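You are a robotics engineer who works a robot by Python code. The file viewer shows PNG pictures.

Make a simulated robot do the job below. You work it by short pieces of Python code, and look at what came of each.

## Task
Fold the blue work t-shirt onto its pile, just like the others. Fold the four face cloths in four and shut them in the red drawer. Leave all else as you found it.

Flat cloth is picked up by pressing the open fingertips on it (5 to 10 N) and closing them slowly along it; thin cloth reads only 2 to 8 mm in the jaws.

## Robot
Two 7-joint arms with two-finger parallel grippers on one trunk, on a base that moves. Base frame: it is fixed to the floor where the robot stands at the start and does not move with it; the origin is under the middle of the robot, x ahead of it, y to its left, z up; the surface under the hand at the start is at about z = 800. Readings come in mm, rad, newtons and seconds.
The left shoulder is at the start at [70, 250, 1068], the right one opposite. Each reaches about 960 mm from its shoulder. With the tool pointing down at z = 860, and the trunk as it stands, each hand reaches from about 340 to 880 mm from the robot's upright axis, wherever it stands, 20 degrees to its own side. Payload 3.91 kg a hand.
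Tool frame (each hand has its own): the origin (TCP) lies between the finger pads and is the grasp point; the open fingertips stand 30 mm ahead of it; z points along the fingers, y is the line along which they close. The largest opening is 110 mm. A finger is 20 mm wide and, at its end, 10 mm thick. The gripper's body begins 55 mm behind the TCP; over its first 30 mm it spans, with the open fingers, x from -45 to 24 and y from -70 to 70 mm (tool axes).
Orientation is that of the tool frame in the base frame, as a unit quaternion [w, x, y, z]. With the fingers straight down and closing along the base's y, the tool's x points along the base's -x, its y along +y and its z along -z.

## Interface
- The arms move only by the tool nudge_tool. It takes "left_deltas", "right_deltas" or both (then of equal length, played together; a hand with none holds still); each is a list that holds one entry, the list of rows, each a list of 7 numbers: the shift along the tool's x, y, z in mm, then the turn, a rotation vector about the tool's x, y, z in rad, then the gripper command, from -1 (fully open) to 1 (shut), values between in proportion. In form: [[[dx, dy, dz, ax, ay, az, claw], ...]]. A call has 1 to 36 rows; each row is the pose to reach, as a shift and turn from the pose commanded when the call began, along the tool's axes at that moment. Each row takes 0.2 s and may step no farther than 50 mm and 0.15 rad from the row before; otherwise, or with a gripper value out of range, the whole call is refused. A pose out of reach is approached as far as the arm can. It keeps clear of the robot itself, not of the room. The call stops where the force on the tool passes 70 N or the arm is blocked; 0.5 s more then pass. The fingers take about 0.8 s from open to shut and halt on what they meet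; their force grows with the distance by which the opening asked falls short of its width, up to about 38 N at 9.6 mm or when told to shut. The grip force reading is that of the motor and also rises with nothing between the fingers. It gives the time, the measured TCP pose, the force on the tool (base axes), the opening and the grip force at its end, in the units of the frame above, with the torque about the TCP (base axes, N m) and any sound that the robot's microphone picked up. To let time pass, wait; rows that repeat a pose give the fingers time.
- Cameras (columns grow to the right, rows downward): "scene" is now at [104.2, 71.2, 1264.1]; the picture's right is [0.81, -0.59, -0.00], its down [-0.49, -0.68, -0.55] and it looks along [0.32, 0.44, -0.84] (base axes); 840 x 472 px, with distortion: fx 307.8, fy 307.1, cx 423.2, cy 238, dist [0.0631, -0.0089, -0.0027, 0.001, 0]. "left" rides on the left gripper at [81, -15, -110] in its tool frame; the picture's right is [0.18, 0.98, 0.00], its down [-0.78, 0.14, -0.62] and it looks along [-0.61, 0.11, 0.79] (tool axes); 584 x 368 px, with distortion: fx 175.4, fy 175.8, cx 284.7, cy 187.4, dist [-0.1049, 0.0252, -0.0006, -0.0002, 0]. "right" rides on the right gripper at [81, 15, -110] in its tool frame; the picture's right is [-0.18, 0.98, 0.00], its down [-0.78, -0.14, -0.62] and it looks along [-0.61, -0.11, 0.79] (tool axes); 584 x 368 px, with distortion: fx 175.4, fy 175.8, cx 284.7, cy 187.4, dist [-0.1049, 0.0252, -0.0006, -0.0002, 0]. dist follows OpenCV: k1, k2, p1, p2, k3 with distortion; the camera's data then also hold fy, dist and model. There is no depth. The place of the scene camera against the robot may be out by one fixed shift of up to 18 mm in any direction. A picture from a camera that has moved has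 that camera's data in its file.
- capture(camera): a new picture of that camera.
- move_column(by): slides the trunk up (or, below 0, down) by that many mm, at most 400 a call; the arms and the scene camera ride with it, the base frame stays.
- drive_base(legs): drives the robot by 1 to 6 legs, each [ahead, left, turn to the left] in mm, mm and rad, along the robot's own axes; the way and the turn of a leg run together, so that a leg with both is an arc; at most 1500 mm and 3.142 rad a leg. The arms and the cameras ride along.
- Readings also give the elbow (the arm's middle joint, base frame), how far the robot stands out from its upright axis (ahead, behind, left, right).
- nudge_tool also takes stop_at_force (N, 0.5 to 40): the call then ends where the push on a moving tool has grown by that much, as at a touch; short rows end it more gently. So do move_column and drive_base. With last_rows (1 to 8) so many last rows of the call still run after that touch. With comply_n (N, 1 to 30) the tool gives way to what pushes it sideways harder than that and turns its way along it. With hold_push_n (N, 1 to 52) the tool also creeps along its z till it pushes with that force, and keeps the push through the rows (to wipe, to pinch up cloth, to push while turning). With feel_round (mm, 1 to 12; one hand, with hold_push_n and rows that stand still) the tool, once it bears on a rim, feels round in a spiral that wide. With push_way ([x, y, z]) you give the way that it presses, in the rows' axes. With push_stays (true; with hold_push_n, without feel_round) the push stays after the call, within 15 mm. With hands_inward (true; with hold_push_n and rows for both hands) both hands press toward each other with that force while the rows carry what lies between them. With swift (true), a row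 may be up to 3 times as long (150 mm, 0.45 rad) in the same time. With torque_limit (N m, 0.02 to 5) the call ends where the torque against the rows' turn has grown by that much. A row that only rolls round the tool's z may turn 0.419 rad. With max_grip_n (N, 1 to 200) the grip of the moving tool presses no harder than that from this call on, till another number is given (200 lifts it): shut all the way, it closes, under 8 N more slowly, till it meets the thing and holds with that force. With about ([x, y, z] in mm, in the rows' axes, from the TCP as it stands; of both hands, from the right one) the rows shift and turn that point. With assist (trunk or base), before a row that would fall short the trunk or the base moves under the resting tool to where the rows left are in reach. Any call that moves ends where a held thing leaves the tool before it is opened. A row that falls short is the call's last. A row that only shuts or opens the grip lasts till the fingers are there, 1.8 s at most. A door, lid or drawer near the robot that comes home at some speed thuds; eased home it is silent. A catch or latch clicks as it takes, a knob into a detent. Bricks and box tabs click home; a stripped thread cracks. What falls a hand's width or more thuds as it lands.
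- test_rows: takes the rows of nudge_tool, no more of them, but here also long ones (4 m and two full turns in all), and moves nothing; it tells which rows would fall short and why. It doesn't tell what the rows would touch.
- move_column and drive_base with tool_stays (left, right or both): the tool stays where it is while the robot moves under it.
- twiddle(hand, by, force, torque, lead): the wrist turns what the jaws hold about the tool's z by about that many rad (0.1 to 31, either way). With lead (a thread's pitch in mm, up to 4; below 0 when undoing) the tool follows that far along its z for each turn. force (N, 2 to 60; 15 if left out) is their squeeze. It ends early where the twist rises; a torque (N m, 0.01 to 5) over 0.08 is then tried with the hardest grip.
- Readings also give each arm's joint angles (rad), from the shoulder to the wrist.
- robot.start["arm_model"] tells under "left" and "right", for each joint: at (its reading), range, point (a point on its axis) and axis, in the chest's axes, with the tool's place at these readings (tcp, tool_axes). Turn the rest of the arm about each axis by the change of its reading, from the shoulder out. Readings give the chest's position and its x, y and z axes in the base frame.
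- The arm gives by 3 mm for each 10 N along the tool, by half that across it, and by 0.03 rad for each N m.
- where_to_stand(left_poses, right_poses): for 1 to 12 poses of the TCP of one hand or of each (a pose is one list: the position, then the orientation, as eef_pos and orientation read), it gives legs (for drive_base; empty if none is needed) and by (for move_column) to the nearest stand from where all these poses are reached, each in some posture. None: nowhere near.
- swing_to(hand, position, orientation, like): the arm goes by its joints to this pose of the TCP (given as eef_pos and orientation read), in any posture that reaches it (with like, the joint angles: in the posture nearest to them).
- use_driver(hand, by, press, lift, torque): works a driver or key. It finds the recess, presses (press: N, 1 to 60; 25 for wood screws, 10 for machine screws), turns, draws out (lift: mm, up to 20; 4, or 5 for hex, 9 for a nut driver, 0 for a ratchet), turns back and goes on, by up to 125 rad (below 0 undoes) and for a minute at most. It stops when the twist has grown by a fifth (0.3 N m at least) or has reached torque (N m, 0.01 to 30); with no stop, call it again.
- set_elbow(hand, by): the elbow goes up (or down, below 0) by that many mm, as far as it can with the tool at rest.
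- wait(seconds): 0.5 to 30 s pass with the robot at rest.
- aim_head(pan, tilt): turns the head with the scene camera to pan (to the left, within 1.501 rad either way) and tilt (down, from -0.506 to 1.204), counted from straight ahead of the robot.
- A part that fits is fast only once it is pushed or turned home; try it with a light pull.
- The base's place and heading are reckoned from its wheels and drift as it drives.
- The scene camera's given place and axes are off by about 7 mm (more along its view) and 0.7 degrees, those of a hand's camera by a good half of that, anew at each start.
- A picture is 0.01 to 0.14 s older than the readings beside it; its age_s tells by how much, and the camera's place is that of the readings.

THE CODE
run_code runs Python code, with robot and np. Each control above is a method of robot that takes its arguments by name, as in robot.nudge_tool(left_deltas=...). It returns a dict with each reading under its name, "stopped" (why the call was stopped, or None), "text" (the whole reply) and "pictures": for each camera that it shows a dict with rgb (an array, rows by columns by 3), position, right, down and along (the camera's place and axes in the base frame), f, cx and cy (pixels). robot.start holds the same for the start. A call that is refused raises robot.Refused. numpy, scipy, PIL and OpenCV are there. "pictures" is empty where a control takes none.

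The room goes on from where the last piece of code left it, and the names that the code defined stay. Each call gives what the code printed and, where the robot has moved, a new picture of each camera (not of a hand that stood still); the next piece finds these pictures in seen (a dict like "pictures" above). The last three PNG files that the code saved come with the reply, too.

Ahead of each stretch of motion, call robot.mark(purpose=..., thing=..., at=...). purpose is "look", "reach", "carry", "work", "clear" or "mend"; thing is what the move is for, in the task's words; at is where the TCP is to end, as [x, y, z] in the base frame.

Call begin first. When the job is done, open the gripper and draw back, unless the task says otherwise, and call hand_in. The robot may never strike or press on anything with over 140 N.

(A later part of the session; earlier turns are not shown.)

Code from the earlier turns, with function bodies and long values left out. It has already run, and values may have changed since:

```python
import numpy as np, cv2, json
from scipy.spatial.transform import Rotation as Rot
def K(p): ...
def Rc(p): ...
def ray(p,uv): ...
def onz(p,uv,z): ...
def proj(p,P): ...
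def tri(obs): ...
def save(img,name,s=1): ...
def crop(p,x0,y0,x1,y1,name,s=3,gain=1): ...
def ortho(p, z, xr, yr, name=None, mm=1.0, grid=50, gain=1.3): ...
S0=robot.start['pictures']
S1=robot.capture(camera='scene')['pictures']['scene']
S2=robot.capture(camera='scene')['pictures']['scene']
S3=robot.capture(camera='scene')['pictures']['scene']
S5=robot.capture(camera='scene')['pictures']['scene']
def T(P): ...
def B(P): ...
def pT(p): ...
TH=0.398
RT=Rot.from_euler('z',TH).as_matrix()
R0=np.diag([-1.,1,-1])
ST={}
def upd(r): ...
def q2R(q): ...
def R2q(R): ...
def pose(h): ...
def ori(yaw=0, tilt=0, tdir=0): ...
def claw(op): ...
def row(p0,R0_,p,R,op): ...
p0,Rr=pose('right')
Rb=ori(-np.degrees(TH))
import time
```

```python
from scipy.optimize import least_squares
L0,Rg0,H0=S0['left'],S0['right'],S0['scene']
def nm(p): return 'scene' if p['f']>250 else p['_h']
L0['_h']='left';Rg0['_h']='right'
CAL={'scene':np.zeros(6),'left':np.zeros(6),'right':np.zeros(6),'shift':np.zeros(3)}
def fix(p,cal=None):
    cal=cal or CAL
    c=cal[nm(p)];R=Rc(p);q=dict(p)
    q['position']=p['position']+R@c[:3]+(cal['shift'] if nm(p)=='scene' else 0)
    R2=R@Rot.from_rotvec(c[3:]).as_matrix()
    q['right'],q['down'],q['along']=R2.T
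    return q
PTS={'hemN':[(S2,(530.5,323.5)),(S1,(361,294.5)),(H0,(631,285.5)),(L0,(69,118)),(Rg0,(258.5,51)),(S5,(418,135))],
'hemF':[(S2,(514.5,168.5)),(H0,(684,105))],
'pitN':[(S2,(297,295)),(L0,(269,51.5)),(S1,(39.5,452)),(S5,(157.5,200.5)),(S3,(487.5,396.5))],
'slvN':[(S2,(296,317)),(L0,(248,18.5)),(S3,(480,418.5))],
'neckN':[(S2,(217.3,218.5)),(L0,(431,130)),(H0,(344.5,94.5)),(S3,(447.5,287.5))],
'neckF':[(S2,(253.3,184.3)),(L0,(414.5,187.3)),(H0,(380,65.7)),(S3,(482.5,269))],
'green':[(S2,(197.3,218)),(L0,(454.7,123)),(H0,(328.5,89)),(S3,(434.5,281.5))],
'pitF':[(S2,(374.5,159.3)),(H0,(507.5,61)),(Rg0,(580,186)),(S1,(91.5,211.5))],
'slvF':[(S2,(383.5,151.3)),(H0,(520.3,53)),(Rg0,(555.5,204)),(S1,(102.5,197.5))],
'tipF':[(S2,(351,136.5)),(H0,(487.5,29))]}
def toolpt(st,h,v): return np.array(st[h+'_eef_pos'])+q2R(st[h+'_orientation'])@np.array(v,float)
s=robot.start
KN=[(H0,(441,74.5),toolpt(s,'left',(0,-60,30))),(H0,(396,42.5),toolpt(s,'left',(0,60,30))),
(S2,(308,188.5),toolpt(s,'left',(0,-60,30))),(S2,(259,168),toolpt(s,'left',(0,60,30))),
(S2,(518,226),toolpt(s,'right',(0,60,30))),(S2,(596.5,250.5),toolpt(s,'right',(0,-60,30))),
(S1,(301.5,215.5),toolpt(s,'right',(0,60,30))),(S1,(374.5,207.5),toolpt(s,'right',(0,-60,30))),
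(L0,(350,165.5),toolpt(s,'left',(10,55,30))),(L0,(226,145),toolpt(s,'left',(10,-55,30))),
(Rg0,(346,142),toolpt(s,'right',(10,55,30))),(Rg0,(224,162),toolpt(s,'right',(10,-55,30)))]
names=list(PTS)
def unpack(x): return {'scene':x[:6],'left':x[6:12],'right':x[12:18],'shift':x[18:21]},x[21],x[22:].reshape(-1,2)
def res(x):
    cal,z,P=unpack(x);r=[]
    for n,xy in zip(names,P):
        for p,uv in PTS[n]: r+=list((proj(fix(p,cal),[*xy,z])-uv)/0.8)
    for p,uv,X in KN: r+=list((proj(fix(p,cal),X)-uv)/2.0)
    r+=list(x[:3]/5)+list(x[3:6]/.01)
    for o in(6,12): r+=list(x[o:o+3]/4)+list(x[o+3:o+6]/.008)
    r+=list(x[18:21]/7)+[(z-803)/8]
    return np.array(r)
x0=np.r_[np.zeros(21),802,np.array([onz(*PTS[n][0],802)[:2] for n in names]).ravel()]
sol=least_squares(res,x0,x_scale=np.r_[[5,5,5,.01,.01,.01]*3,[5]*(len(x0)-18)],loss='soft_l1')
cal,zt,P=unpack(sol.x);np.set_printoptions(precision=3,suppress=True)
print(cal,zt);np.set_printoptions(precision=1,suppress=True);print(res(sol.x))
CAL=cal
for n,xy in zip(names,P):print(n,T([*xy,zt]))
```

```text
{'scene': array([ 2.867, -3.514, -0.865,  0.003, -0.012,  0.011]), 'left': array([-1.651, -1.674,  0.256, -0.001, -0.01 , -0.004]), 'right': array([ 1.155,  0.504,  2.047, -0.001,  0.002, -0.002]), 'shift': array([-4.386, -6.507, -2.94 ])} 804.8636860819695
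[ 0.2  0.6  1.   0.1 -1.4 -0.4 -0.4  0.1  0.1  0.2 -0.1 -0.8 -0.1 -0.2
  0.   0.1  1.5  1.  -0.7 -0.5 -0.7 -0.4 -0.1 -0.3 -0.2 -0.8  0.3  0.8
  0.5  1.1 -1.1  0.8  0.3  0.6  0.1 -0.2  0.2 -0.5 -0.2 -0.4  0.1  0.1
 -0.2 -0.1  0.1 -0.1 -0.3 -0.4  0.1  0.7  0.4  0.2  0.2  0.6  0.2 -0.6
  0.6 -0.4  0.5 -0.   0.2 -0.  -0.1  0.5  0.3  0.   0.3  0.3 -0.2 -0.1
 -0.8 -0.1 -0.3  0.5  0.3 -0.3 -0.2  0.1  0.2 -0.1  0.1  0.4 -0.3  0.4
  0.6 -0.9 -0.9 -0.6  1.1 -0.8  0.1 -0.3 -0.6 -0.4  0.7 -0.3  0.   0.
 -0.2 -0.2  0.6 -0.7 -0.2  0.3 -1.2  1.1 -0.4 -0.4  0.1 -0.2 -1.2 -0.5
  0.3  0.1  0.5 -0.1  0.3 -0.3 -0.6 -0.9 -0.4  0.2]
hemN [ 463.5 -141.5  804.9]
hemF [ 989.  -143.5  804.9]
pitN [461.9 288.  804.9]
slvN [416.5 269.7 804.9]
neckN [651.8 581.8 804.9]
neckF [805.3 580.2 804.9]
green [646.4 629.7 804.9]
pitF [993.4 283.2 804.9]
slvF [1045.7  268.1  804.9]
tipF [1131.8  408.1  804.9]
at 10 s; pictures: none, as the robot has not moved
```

```python
from scipy.spatial.transform import Slerp
from scipy.interpolate import PchipInterpolator
ZT=802.
def cam(name):
    p=robot.capture(camera=name)['pictures'][name];p['_h']=name
    cal=dict(CAL);cal['shift']=Rot.from_euler('z',ST['robot x, y, heading'][2]).as_matrix()@CAL['shift']
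    return pT(fix(p,cal))
def base():
    x,y,h=ST['robot x, y, heading'];p=T([x,y,0]);return np.array([p[0],p[1],h-TH])
def leg_to(u,v,hd=0,frm=None):
    b=base() if frm is None else np.array(frm,float);th=hd-b[2]
    d=Rot.from_euler('z',-b[2]).as_matrix()[:2,:2]@(np.array([u,v])-b[:2])
    V=np.eye(2) if abs(th)<1e-4 else np.array([[np.sin(th),np.cos(th)-1],[1-np.cos(th),np.sin(th)]])/th
    a=np.linalg.solve(V,d);return [float(a[0]),float(a[1]),float(th)]
def tip(h):
    p,R=pose(h);return p+30*R[:,2]
def status():
    print('t',ST['clock'],'stopped',ST['stopped'],'base',np.round(base(),3).tolist(),'chest z',ST['chest position'][2])
    for h in('left','right'):
        p,R=pose(h)
        print(h,'tip',tip(h),'z',np.round(R[:,2],2).tolist(),'yaw %.0f'%np.degrees(np.arctan2(-R[0,1],R[1,1])),'F',T(ST[h+'_force']),'open',ST[h+'_opening'],'grip',ST[h+'_gripper_force'],'elbow',T(ST[h+'_elbow']),'q',np.round(ST[h+'_joint angles'],2).tolist())
    ex=[l for l in ST['text'].split('\n') if not any(l.startswith(k) for k in('clock','left_','right_','trunk','robot x','stands','chest','head pan'))]
    if ex:print(ex)
def mark(purpose,thing,at): robot.mark(purpose=purpose,thing=thing,at=[float(a) for a in B(at)])
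OP={'left':110.,'right':110.}
def cmdpose(h):
    p,R=pose(h);F=T(ST[h+'_force']);fz=F@R[:,2]
    if abs(fz)>3.5: p=p-0.3*fz*R[:,2]
    return p,R
def sample(h,wps,ts):
    # wps: list of (tip position, R, opening); smooth path from the present pose through them
    p,R=cmdpose(h)
    P=[p+30*R[:,2]];Rs=[R];O=[OP[h]]
    for w in wps:
        P.append(np.array(w[0],float) if w[0] is not None else P[-1]);Rs.append(w[1] if len(w)>1 and w[1] is not None else Rs[-1]);O.append(w[2] if len(w)>2 and w[2] is not None else O[-1])
    k=np.arange(len(P)) if ts is None else np.r_[0,ts]
    return k,np.array(P),Rs,np.array(O,float)
def build(L=None,Rr=None,step=40,rot=0.12,ns=None):
    hs={h:sample(h,w,None) for h,w in(('left',L),('right',Rr)) if w}
    m=len(next(iter(hs.values()))[1])-1
    if ns is None:
        ns=[]
        for i in range(m):
            n=1
            for k,P,Rs,O in hs.values():
                n=max(n,np.linalg.norm((P[i+1]-30*Rs[i+1][:,2])-(P[i]-30*Rs[i][:,2]))/step,Rot.from_matrix(Rs[i].T@Rs[i+1]).magnitude()/rot)
            ns.append(int(np.ceil(n-1e-6)))
    for it in range(40):
        kt=np.r_[0,np.cumsum(ns)];t=np.arange(1,kt[-1]+1);out={};bad=None
        for h,(k,P,Rs,O) in hs.items():
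            pp=PchipInterpolator(kt,P)(t);RR=Slerp(kt,Rot.from_matrix(np.array(Rs)))(t).as_matrix();oo=np.interp(t,kt,O)
            p0,R0_=cmdpose(h);tc=pp-30*RR[:,:,2]
            st=np.linalg.norm(np.diff(np.vstack([p0,tc]),axis=0),axis=1)
            if st.max()>49: bad=np.searchsorted(kt,t[st.argmax()])-1
            for i in range(m):
                if Rot.from_matrix(Rs[i].T@Rs[i+1]).magnitude()/ns[i]>0.145: bad=i
            out[h+'_deltas']=[[row(p0,R0_,a,b,c) for a,b,c in zip(tc,RR,oo)]]
        if bad is None:break
        ns=list(ns);ns[bad]+=1
    return out,{h:v[3][-1] for h,v in hs.items()}
def test(L=None,Rr=None,**k):
    out,o=build(L,Rr,**k);n=len(next(iter(out.values()))[0])
    if n>36:
        idx=np.unique(np.linspace(0,n-1,36).round().astype(int));out={k:[[v[0][i] for i in idx]] for k,v in out.items()}
    t=robot.test_rows(**out)['text'];print(n,'rows:',t);return 'every row is in reach' in t and 'fall short' not in t
def go(L=None,Rr=None,step=40,rot=0.12,ns=None,quiet=False,check=True,**kw):
    out,o=build(L,Rr,step,rot,ns)
    if check:
        t=robot.test_rows(**out)['text']
        if 'fall short' in t: raise Exception(t)
    r=upd(robot.nudge_tool(**out,**kw));OP.update(o)
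    if not quiet: status()
    return r
def drive(u,v,hd=0,**kw):
    upd(robot.drive_base(legs=[leg_to(u,v,hd)],**kw));status()
def head(p,t): upd(robot.aim_head(pan=p,tilt=t))
print(base(),leg_to(80,150))
mark('reach','the blue work t-shirt',(650,215,963))
drive(80,150)
head(0.0,0.8)
A1=cam('scene')
ortho(A1,ZT+2,(250,1200),(-650,900),'o1.png',mm=1.1,gain=1.5)
```

```text
[-2.7  1.1 -0.4] [51.872834248239634, 163.38899891850684, 0.399]
t 11.5 stopped None base [86.411, 147.216, -0.004] chest z 1067.7
left tip [ 480.6  640.7 1003.7] z [0.0, 0.0, -1.0] yaw 0 F [0.  0.3 0.1] open 110.0 grip 0.1 elbow [ 140.1  785.1 1177.1] q [0.3, 1.84, -0.03, 2.06, 1.93, -1.69, 0.47]
right tip [656.6 216.6 933. ] z [-0.0, -0.0, -1.0] yaw -0 F [ 0.   0.  -0.1] open 110.0 grip 0.1 elbow [ 551.9 -137.6 1099.1] q [1.64, 0.14, -1.44, 1.48, 1.63, -1.72, 1.35]
at 13 s; pictures: scene, right, left, o1.png
```

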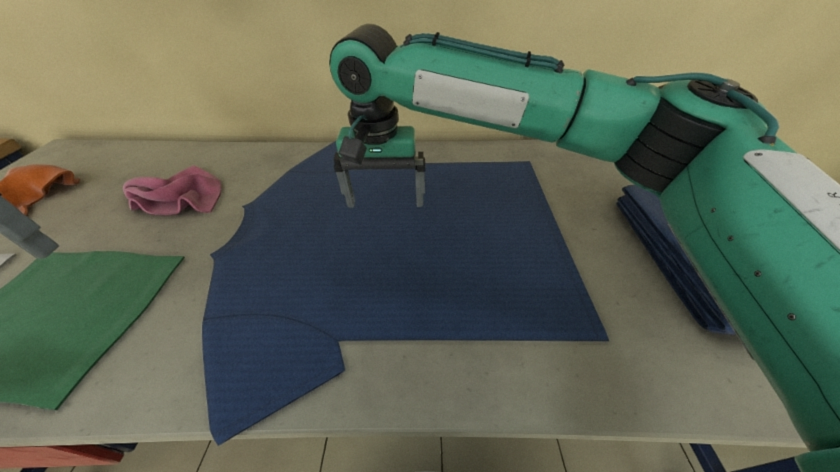

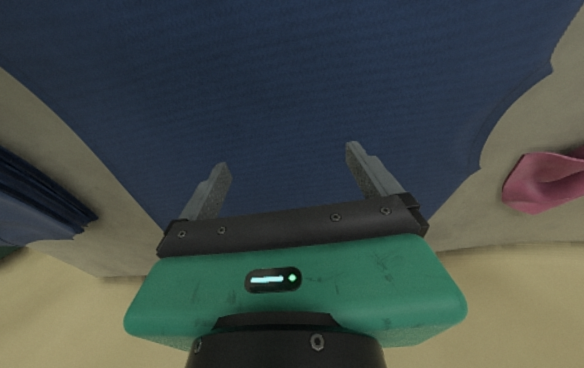

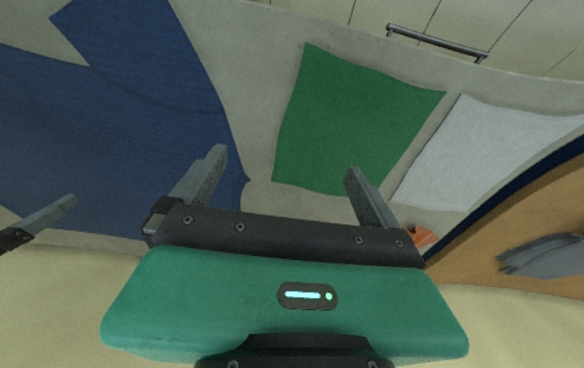

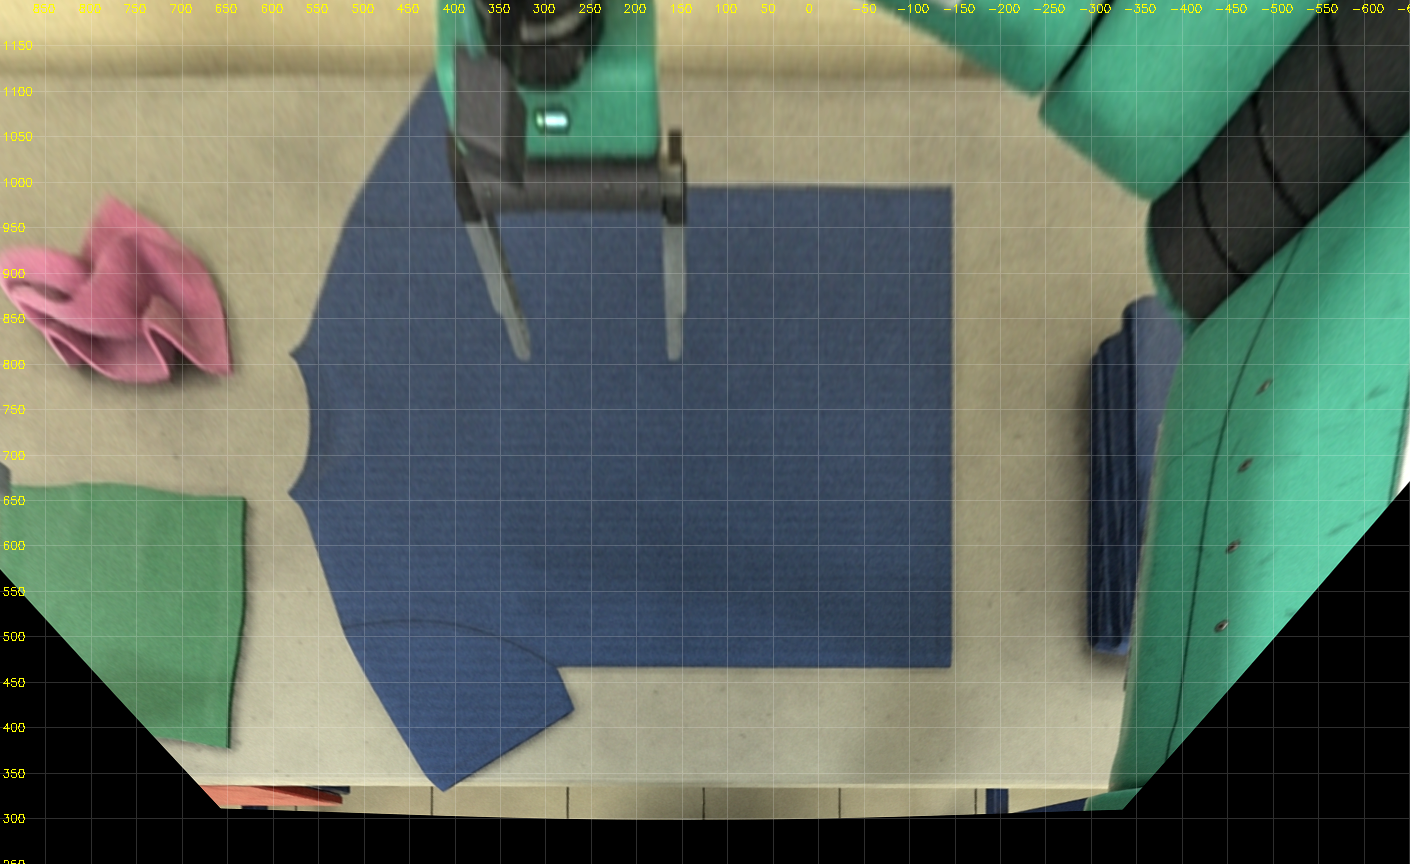

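```python
gL=np.array([375,397,ZT]);gR=np.array([481,-111,ZT]);Z=np.array([0,0,1.])
Lw=[(gL+[15,30,70],ori(0),50),(gL+12*Z,ori(0),42)];Rw=[(gR+[25,45,70],ori(0),50),(gR+12*Z,ori(0),42)]
if test(Lw,Rw):
    mark('reach','the blue work t-shirt: near sleeve and hem corner',gL+42*Z)
    go(Lw,Rw,ns=[9,4])
    a=cam('left');b=cam('right')
    i1=ortho(a,ZT+1,(300,550),(270,520),mm=.5,gain=1.5);i2=ortho(b,ZT+1,(400,650),(-240,10),mm=.5,gain=1.5)
    save(np.hstack([i1,i2]),'o1.png')
```

```text
11 rows: left hand would fall short: row 7, 8, 9, 10, 11 (row 7: joint 4 at its end (1 is at the shoulder); short by 14.0 mm and 0.0 rad; the last pose is in reach with the trunk moved by 150.0 mm; with assist the robot looks for a place from which the rows are in reach)
at 13 s; pictures: scene
```

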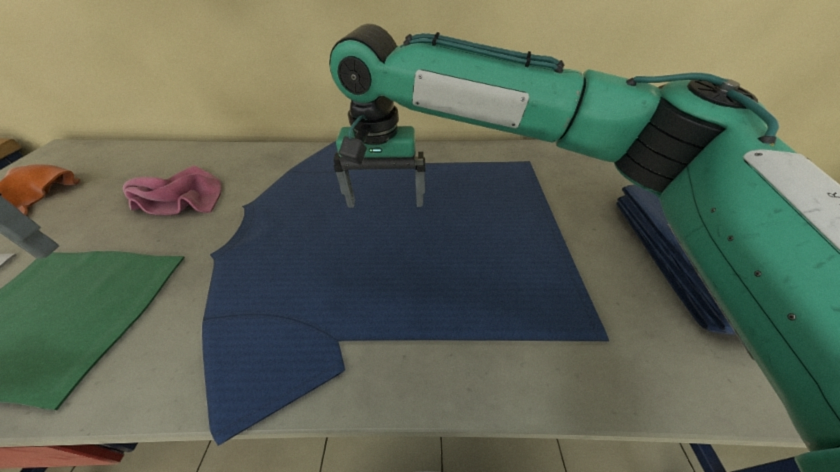

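```python
mark('reach','the blue work t-shirt: near sleeve and hem corner',gL+42*Z)
upd(robot.move_column(by=170));status()
Lw=[(gL+[15,30,100],ori(0),50),(gL+12*Z,ori(0),42)];Rw=[(gR+[25,45,90],ori(0),50),(gR+12*Z,ori(0),42)]
if test(Lw,Rw,ns=[10,4]):
    go(Lw,Rw,ns=[10,4])
    a=cam('left');b=cam('right')
    i1=ortho(a,ZT+1,(300,550),(270,520),mm=.5,gain=1.5);i2=ortho(b,ZT+1,(400,650),(-240,10),mm=.5,gain=1.5)
    save(np.hstack([i1,i2]),'o1.png')
```

```text
t 15.6 stopped None base [86.465, 147.085, -0.006] chest z 1235.8
left tip [ 481.7  639.9 1173.6] z [0.0, 0.0, -1.0] yaw 0 F [-0.   0.2 -0.1] open 110.0 grip 0.1 elbow [ 140.8  783.6 1345.9] q [0.3, 1.85, -0.02, 2.06, 1.93, -1.69, 0.47]
right tip [ 657.6  215.6 1102.2] z [-0.0, -0.0, -1.0] yaw -0 F [0.2 0.1 0. ] open 110.0 grip 0.0 elbow [ 551.4 -138.5 1269.1] q [1.65, 0.14, -1.44, 1.48, 1.63, -1.72, 1.35]
15 rows: left hand would fall short: row 7, 8, 9, 10, 11, 12, 13, 14, 15 (row 7: joint 4 at its end (1 is at the shoulder); short by 11.0 mm and 0.0 rad; another posture of the arm reaches the last pose; with assist the robot looks for a place from which the rows are in reach)
at 16 s; pictures: scene, right, left
```

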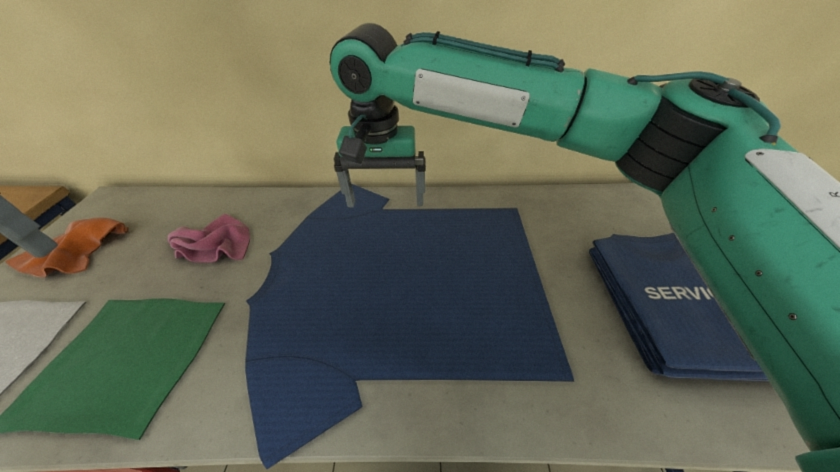

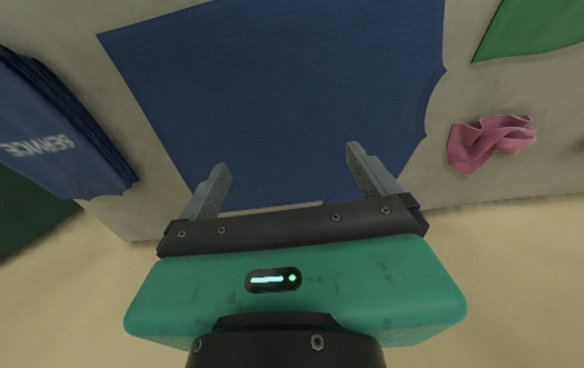

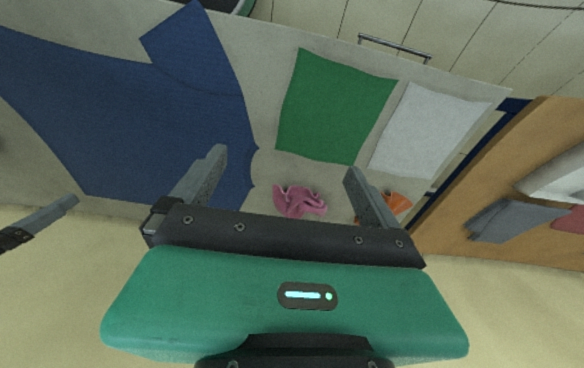

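```python
AM=robot.start['arm_model']
def fk(h,q):
    m=AM[h];M=np.eye(4);pts=[]
    for i in range(7):
        pts.append(M[:3,:3]@np.array(m['point'][i])+M[:3,3])
        ax=np.array(m['axis'][i]);ax/=np.linalg.norm(ax);R=Rot.from_rotvec(ax*(q[i]-m['at'][i])).as_matrix();p=np.array(m['point'][i])
        E=np.eye(4);E[:3,:3]=R;E[:3,3]=p-R@p;M=M@E
    return M[:3,:3]@np.array(m['tcp'])+M[:3,3],M[:3,:3]@np.array(m['tool_axes']).T,np.array(pts)
q=list(AM['left']['at'])
for j4 in(2.513,2.4,0.3,0.035):
    q[3]=j4;p,R,pts=fk('left',q);print(j4,np.linalg.norm(pts[5]-pts[1]))
Lw=[(gL+[55,70,130],ori(0),60),(gL+[18,20,40],ori(0),42),(gL+12*Z,ori(0),42)];Rw=[(gR+[50,90,120],ori(0),60),(gR+[10,20,40],ori(0),42),(gR+12*Z,ori(0),42)]
test(Lw,Rw,ns=[8,3,2])
```

```text
2.513 277.6606064253553
2.4 317.63386909294377
0.3 767.3618212542755
0.035 770.5860447255928
13 rows: left hand would fall short: row 12, 13 (row 12: joint 1, 2 at its end (1 is at the shoulder); short by 13.0 mm and 0.0 rad; another posture of the arm reaches the last pose; with assist the robot looks for a place from which the rows are in reach)
at 16 s; pictures: scene
```

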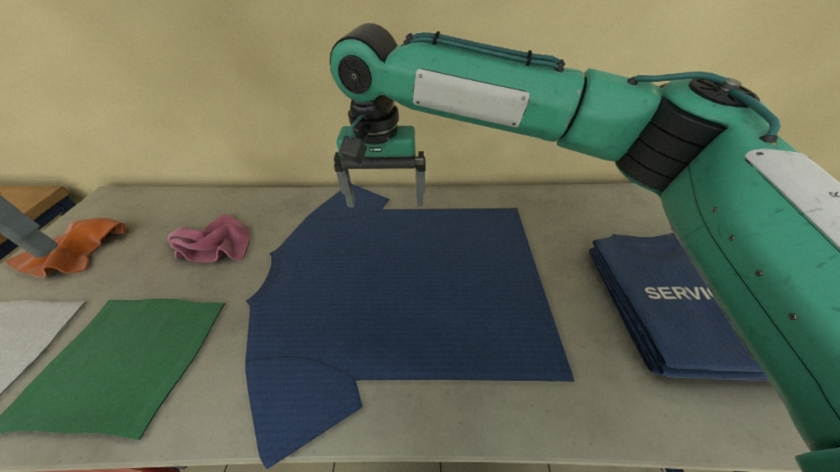

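```python
def chest():
    return T(ST['chest position']),RT.T@np.array(ST['chest axes']).T
def ik(h,tp,R,q0,elb=None,ch=None):
    c,Cr=ch or chest();p=Cr.T@(np.array(tp)-30*R[:,2]-c);Rl=Cr.T@R
    lo,hi=np.array(AM[h]['range']).T
    def f(q):
        a,b,pts=fk(h,q);r=list(a-p)+list(200*Rot.from_matrix(b.T@Rl).as_rotvec())+list(0.3*(q-q0))
        if elb is not None: r.append(0.05*((Cr@pts[3]+c)[2]-elb))
        return r
    s=least_squares(f,np.clip(q0,lo+.03,hi-.03),bounds=(lo+.02,hi-.02));a,b,pts=fk(h,s.x)
    return s.x,np.linalg.norm(a-p),Cr@pts[3]+c
np.set_printoptions(precision=2,suppress=True)
for e in(1200,1150,1100):
  for tp in(gL+[55,50,130],gL):
    print(e,ik('left',tp,ori(0),np.array([0.9,1.1,-0.6,2.2,1.5,-1.6,0.]),e))
np.set_printoptions(precision=1,suppress=True)
```

```text
1200 (array([ 1.27,  1.3 , -1.57,  2.47,  1.3 , -1.46,  1.19]), np.float64(0.001012166891824256), array([ 274.36,  779.84, 1199.44]))
1200 (array([ 1.47,  0.97, -2.33,  2.43,  0.83, -1.11,  1.66]), np.float64(0.0018901923706255636), array([ 388.96,  722.04, 1199.27]))
1150 (array([ 0.82,  1.27, -1.07,  2.47,  1.26, -1.59,  1.15]), np.float64(0.0006922371568320018), array([ 259.88,  776.1 , 1149.84]))
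1150 (array([ 1.18,  1.08, -1.99,  2.43,  0.84, -1.26,  1.51]), np.float64(0.0017111256638776384), array([ 340.76,  743.23, 1149.35]))
1100 (array([ 0.5 ,  1.18, -0.71,  2.47,  1.22, -1.73,  1.1 ]), np.float64(0.00035918033609335303), array([ 246.65,  764.7 , 1100.02]))
1100 (array([ 0.79,  1.11, -1.56,  2.43,  0.82, -1.4 ,  1.38]), np.float64(0.001362653222304857), array([ 292.54,  749.76, 1099.58]))
at 16 s; pictures: none, as the robot has not moved
```

```python
def swing(h,tp,R,like=None):
    k=dict(hand=h,position=[float(a) for a in B(np.array(tp)-30*R[:,2])],orientation=[float(a) for a in R2q(RT@R)])
    if like is not None:k['like']=[float(a) for a in like]
    upd(robot.swing_to(**k));status()
tp=gL+[55,50,130]
q,err,el=ik('left',tp,ori(0),np.array([0.9,1.1,-0.6,2.2,1.5,-1.6,0.]),1170)
swing('left',tp,ori(0),q)
Lw=[(gL+[18,15,45],ori(0),50),(gL+12*Z,ori(0),42)];Rw=[(gR+[15,30,55],ori(0),50),(gR+12*Z,ori(0),42)]
if test(Lw,Rw,ns=[11,3]):
    go(Lw,Rw,ns=[11,3])
    a=cam('left');b=cam('right')
    i1=ortho(a,ZT+1,(300,550),(270,520),mm=.5,gain=1.5);i2=ortho(b,ZT+1,(400,650),(-240,10),mm=.5,gain=1.5)
    save(np.hstack([i1,i2]),'o1.png')
```

```text
t 18.8 stopped None base [86.465, 147.085, -0.006] chest z 1238.0
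left tip [429.9 447.  931.8] z [-0.0, -0.0, -1.0] yaw 0 F [0.2 0.2 0. ] open 110.0 grip 0.0 elbow [ 263.1  777.7 1168.1] q [0.95, 1.29, -1.22, 2.48, 1.27, -1.55, 1.17]
right tip [ 657.   215.5 1102.9] z [-0.0, -0.0, -1.0] yaw -0 F [0.  0.1 0. ] open 110.0 grip 0.0 elbow [ 551.5 -138.4 1269.9] q [1.64, 0.14, -1.44, 1.48, 1.63, -1.72, 1.35]
15 rows: every row is in reach
t 22.9 stopped None base [86.465, 147.085, -0.006] chest z 1236.8
left tip [375.5 397.7 814.1] z [0.0, 0.0, -1.0] yaw -0 F [0.  0.3 0.2] open 42.0 grip 0.0 elbow [ 277.8  751.1 1090.1] q [0.69, 1.12, -1.42, 2.46, 0.83, -1.46, 1.34]
right tip [ 480.7 -111.7  813.6] z [0.0, 0.0, -1.0] yaw -0 F [-0.1  0.   0.1] open 42.0 grip 0.0 elbow [ 348.3 -440.5 1150. ] q [1.17, 1.06, -1.75, 2.21, 1.08, -1.28, 1.25]
["left joints allow a turn about the tool's z of: [4.712, -1.745]", "right joints allow a turn about the tool's z of: [1.745, -4.363]"]
at 23 s; pictures: scene, right, left, o1.png
```

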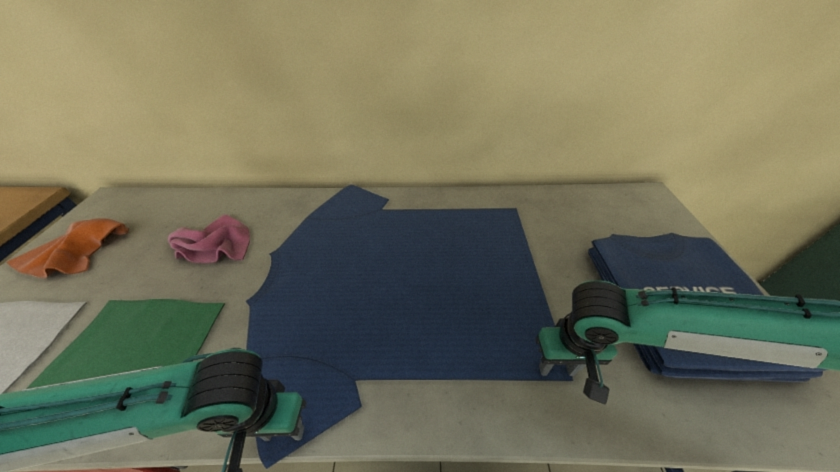

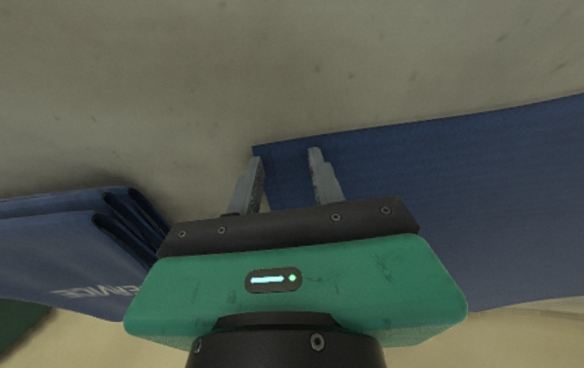

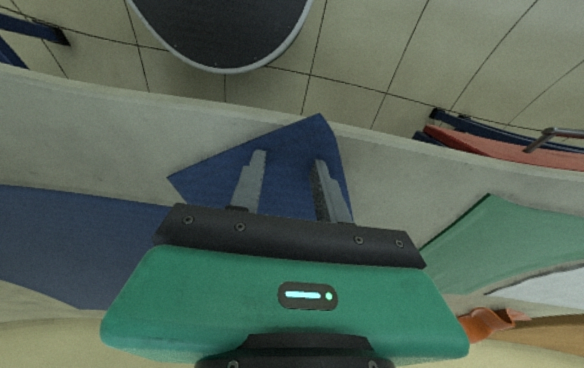

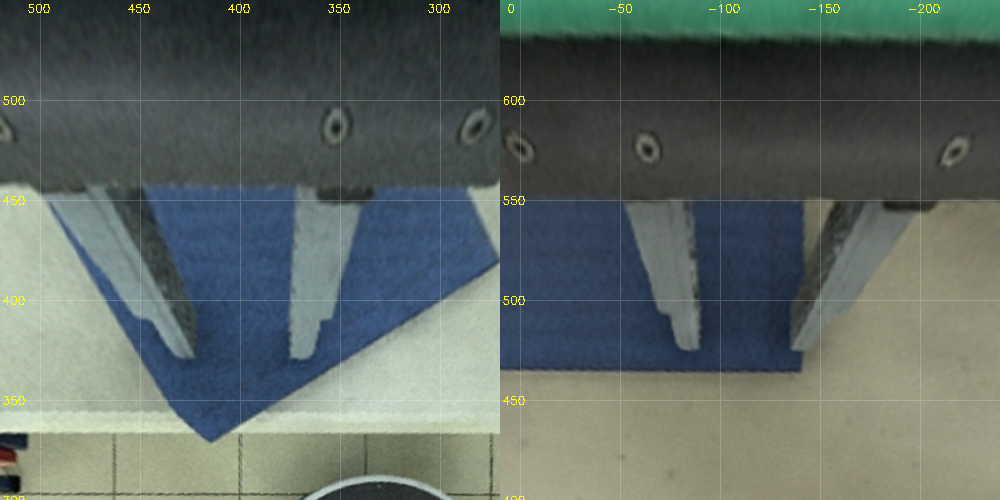

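```python
mark('work','pinch the t-shirt\'s near sleeve and hem corner',gL+30*Z)
tl,tr=tip('left'),tip('right')
t0=time.time()
go([(tl-3*Z,),(tl-3*Z,)],[(tr+[-1,4,-3],),(tr+[-1,4,-3],)],ns=[1,6],hold_push_n=7)
print(time.time()-t0)
```

```text
t 24.5 stopped None base [86.465, 147.085, -0.006] chest z 1236.7
left tip [374.9 398.2 803.4] z [0.0, 0.0, -1.0] yaw -0 F [0.7 0.7 8.6] open 42.0 grip 0.1 elbow [ 276.1  749.7 1085.9] q [0.67, 1.11, -1.43, 2.43, 0.8, -1.44, 1.34]
right tip [ 479.3 -107.5  805.5] z [0.0, -0.0, -1.0] yaw -0 F [-0.5  0.2  7.2] open 42.0 grip 0.3 elbow [ 352.7 -435.7 1144. ] q [1.15, 1.04, -1.75, 2.2, 1.05, -1.27, 1.26]
["left joints allow a turn about the tool's z of: [4.712, -1.745]", "right joints allow a turn about the tool's z of: [1.745, -4.538]"]
18.350895643234253
at 25 s; pictures: scene, right, left
```

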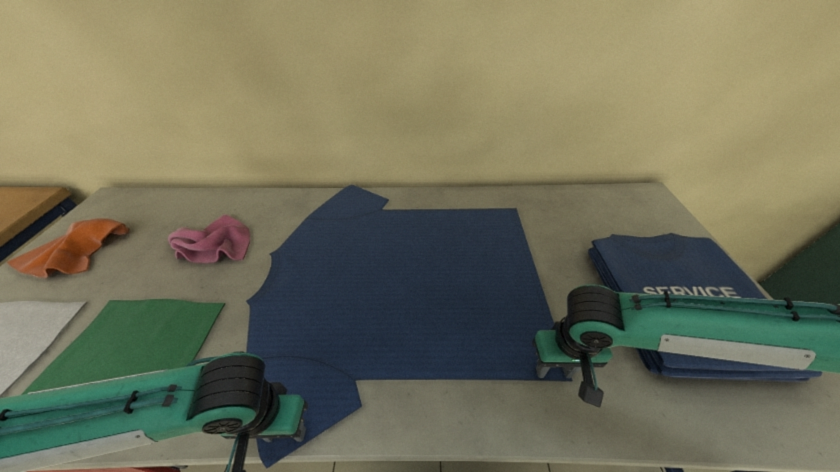

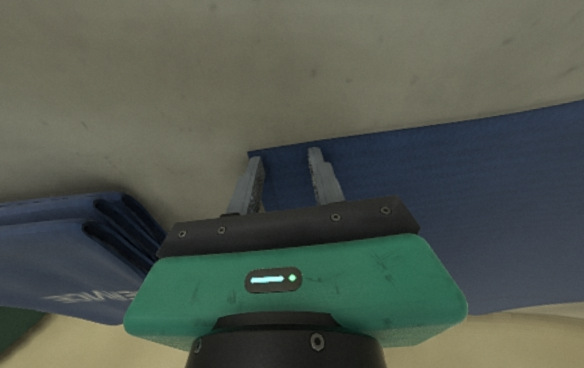

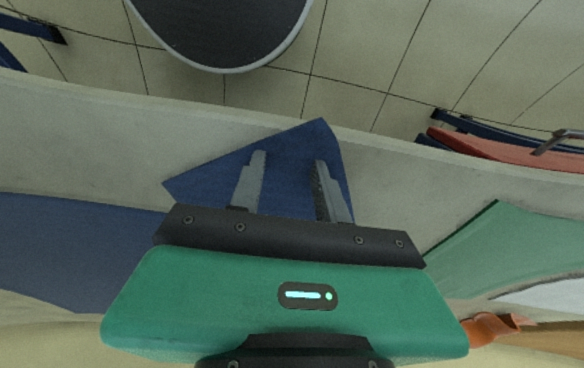

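```python
def ctip(h):
    p,R=cmdpose(h);return p+30*R[:,2]
tl,tr=ctip('left'),ctip('right')
go([(tl+[0,-10,0],None,0),(None,None,0)],[(tr+[0,17,0],None,0),(None,None,0)],ns=[7,2],hold_push_n=7)
a=cam('left');b=cam('right')
save(np.hstack([a['rgb'][100:240,200:380],b['rgb'][100:240,200:380]]).astype(float).clip(0,170)*1.5,'o1.png',4)
```

```text
t 26.8 stopped None base [86.465, 147.085, -0.004] chest z 1236.6
left tip [375.  387.6 803.3] z [0.01, 0.01, -1.0] yaw -0 F [0.  1.3 7.2] open 3.4 grip 37.1 elbow [ 282.7  742.4 1077.1] q [0.67, 1.08, -1.43, 2.44, 0.79, -1.47, 1.36]
right tip [479.6 -90.6 806. ] z [0.0, -0.0, -1.0] yaw -0 F [ 0.5 -0.3  4.6] open 3.1 grip 34.7 elbow [ 365.4 -425.9 1136.9] q [1.14, 1.0, -1.75, 2.2, 1.05, -1.3, 1.3]
["left joints allow a turn about the tool's z of: [4.712, -2.443]", "right joints allow a turn about the tool's z of: [1.745, -4.538]"]
at 27 s; pictures: scene, right, left, o1.png
```

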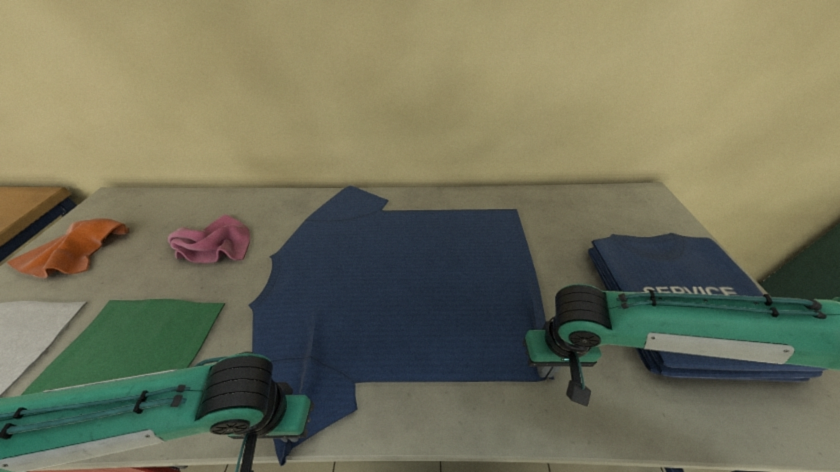

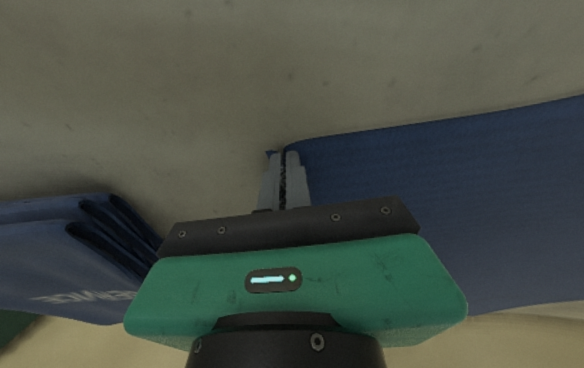

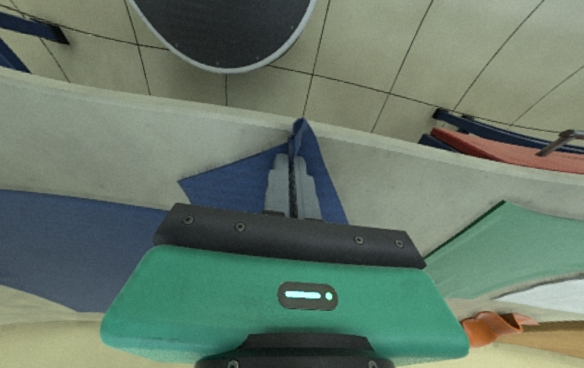

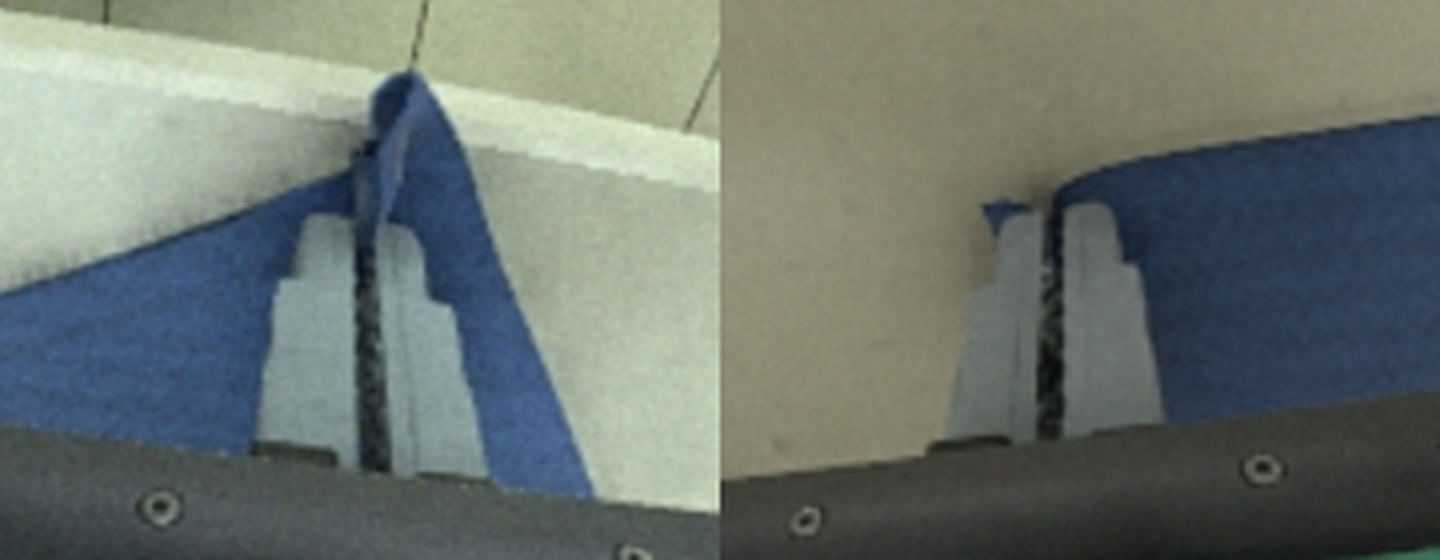

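```python
ZT=803.
def foldpt(p0,pf,th,zend=0,arc=0.5):
    # p0 start, pf the foot of the fold line; th 0..180
    r=np.linalg.norm((p0-pf)[:2]);t=np.radians(th)
    p=pf+(p0-pf)*np.cos(t);h=r*0.95*(arc*np.sin(t)+(1-arc)*(1-abs(np.cos(t))))
    p[2]=p0[2]+h+zend*th/180;return p
pL0,pR0=tip('left'),tip('right');UF=596
fL=np.array([UF,pL0[1],pL0[2]]);fR=np.array([UF,pR0[1],pR0[2]])
ths=[20,40,60,75,90]
Lw=[(foldpt(pL0,fL,t),ori(0,t/4,180)) for t in ths];Rw=[(foldpt(pR0,fR,t),ori(0,t/4,180)) for t in ths]
print([w[0] for w in Lw])
if test(Lw,Rw,ns=[3,3,3,2,2]):
    mark('work','fold the t-shirt\'s near side in',Lw[-1][0]+30*Z)
    go(Lw,Rw,ns=[3,3,3,2,2])
```

```text
[array([388.4, 387.6, 845.5]), array([426.7, 387.6, 895.3]), array([485.5, 387.6, 946.7]), array([538.8, 387.6, 982.5]), array([ 596. ,  387.6, 1013.2])]
13 rows: every row is in reach
t 30.6 stopped None base [86.465, 147.085, -0.006] chest z 1234.8
left tip [ 597.2  388.3 1011.6] z [-0.39, -0.0, -0.92] yaw 0 F [ 0.1  0.1 -0.2] open 3.4 grip 36.7 elbow [ 442.3  675.4 1210. ] q [1.48, 0.81, -1.49, 1.75, 1.84, -1.82, 0.98]
right tip [595.8 -91.1 915.3] z [-0.38, 0.01, -0.92] yaw -0 F [-0.3 -0.1  0.7] open 3.1 grip 34.7 elbow [ 441.4 -374.3 1178. ] q [1.38, 0.8, -1.6, 1.72, 1.72, -1.66, 0.92]
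["left joints allow a turn about the tool's z of: [4.014, -2.094]", "right joints allow a turn about the tool's z of: [2.094, -3.84]"]
at 31 s; pictures: scene, right, left
```

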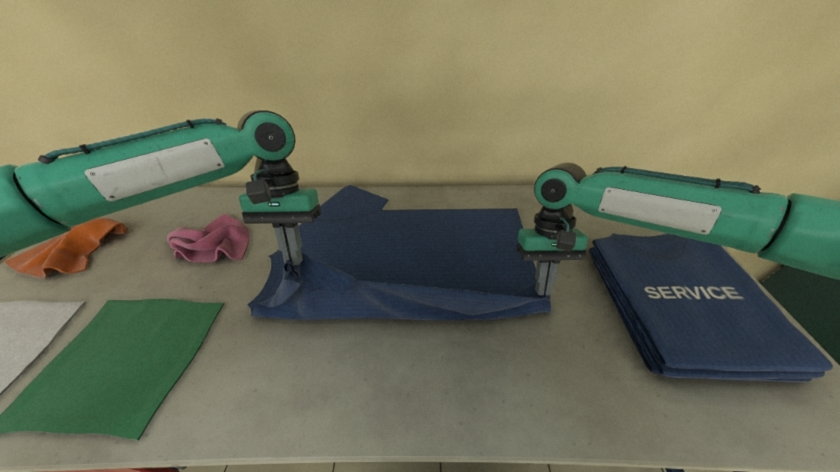

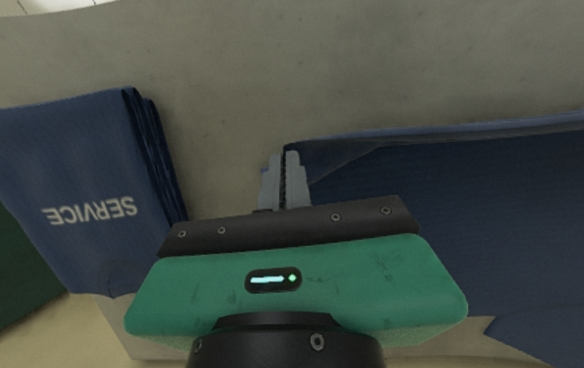

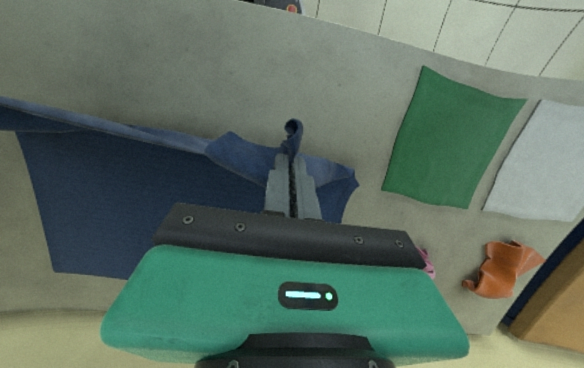

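```python
mark('work','fold the t-shirt\'s near side in',tip('left')+30*Z)
drive(250,147,0,tool_stays='both')
A=cam('scene');ortho(A,ZT+1,(400,1200),(-650,900),'o1.png',mm=1.1,gain=1.5)
```

```text
t 35.3 stopped None base [248.884, 150.502, 0.007] chest z 1237.1
left tip [ 598.3  388.2 1011.3] z [-0.39, -0.0, -0.92] yaw 0 F [-0.1 -0.1 -0.3] open 3.4 grip 36.6 elbow [ 538.5  731.5 1204.9] q [1.42, 1.02, -1.46, 2.26, 1.87, -1.73, 1.27]
right tip [596.1 -91.2 915.5] z [-0.39, -0.0, -0.92] yaw 0 F [ 0.  -0.2  0.7] open 3.1 grip 34.3 elbow [ 538.3 -430.3 1175.9] q [1.3, 1.02, -1.62, 2.22, 1.66, -1.57, 1.2]
at 36 s; pictures: scene, o1.png
```

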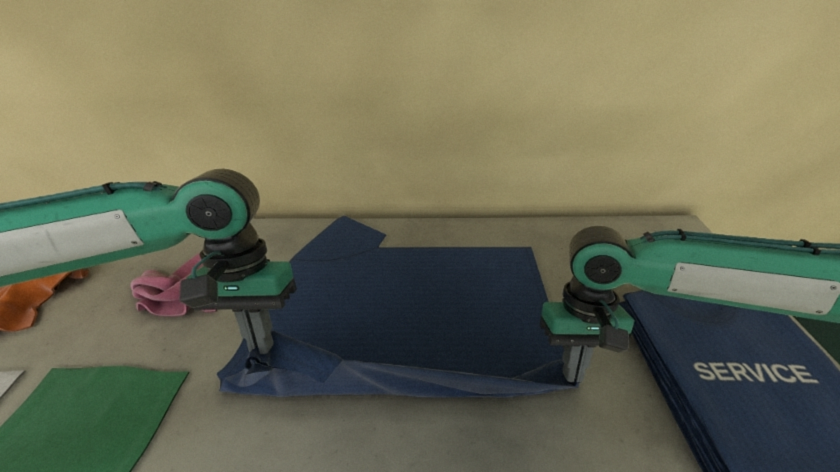

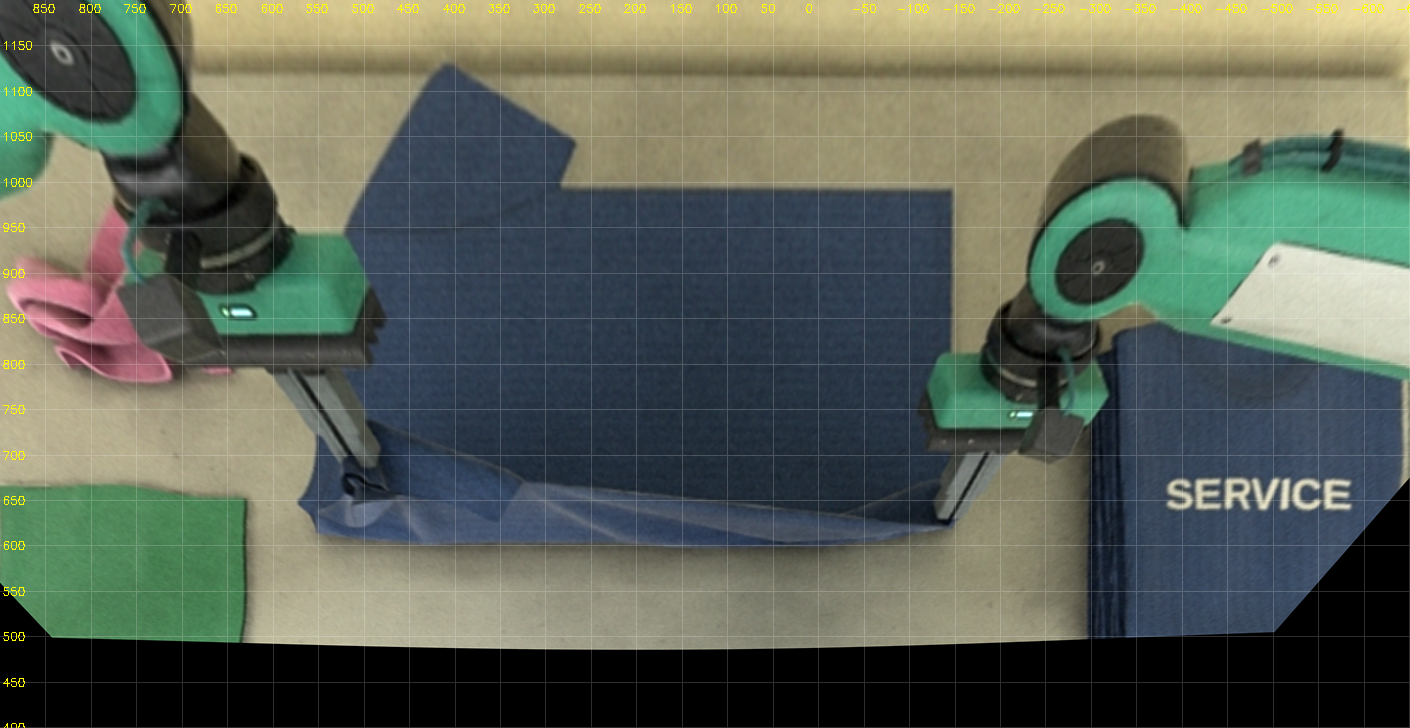

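```python
ths=[110,130,150,165,180]
def lay(p0,pf,t,dv,le):
    p=foldpt(p0,pf,t,zend=16,arc=0.35);p[1]+=dv*min(1,(t-90)/50);p[0]-=5*(t-90)/90
    return (p,ori(0,22.5+(le-22.5)*min(1,(t-90)/75),180))
for le in(55,50,45,40):
    Lw=[lay(pL0,fL,t,12,le) for t in ths];Rw=[lay(pR0,fR,t,-8,le) for t in ths]
    if test(Lw,Rw,ns=[3,3,3,2,2]):break
print(le,[w[0] for w in Lw],[w[0] for w in Rw])
mark('work','fold the t-shirt\'s near side in',Lw[-1][0]+20*Z)
go(Lw,Rw,ns=[3,3,3,2,2])
A=cam('scene');ortho(A,ZT+3,(450,1200),(-350,700),'o1.png',mm=.8,gain=1.7)
```

```text
13 rows: every row is in reach
55 [array([670.5, 392.4, 971.9]), array([735.8, 397.2, 919.9]), array([784. , 399.6, 871.6]), array([805.3, 399.6, 841.6]), array([812. , 399.6, 819.3])] [array([634.7, -93.8, 899.4]), array([668.6, -97. , 872.9]), array([693.4, -98.6, 848.3]), array([704.2, -98.6, 833.1]), array([707.4, -98.6, 822. ])]
t 38.8 stopped None base [248.845, 150.41, 0.007] chest z 1237.1
left tip [811.4 399.3 820.2] z [-0.82, -0.0, -0.57] yaw 0 F [-1.1 -0.3  4. ] open 3.4 grip 37.2 elbow [ 677.8  518.  1114. ] q [1.25, 0.34, -1.83, 0.75, 2.01, -1.99, 0.42]
right tip [707.4 -98.4 823.4] z [-0.82, 0.0, -0.57] yaw -0 F [-1.1 -0.5  3.8] open 2.8 grip 34.1 elbow [ 633.4 -317.3 1115.9] q [1.21, 0.63, -1.75, 1.32, 2.0, -1.85, 0.72]
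["left joints allow a turn about the tool's z of: [3.316, -2.618]", "right joints allow a turn about the tool's z of: [2.443, -3.665]"]
at 39 s; pictures: scene, right, left, o1.png
```

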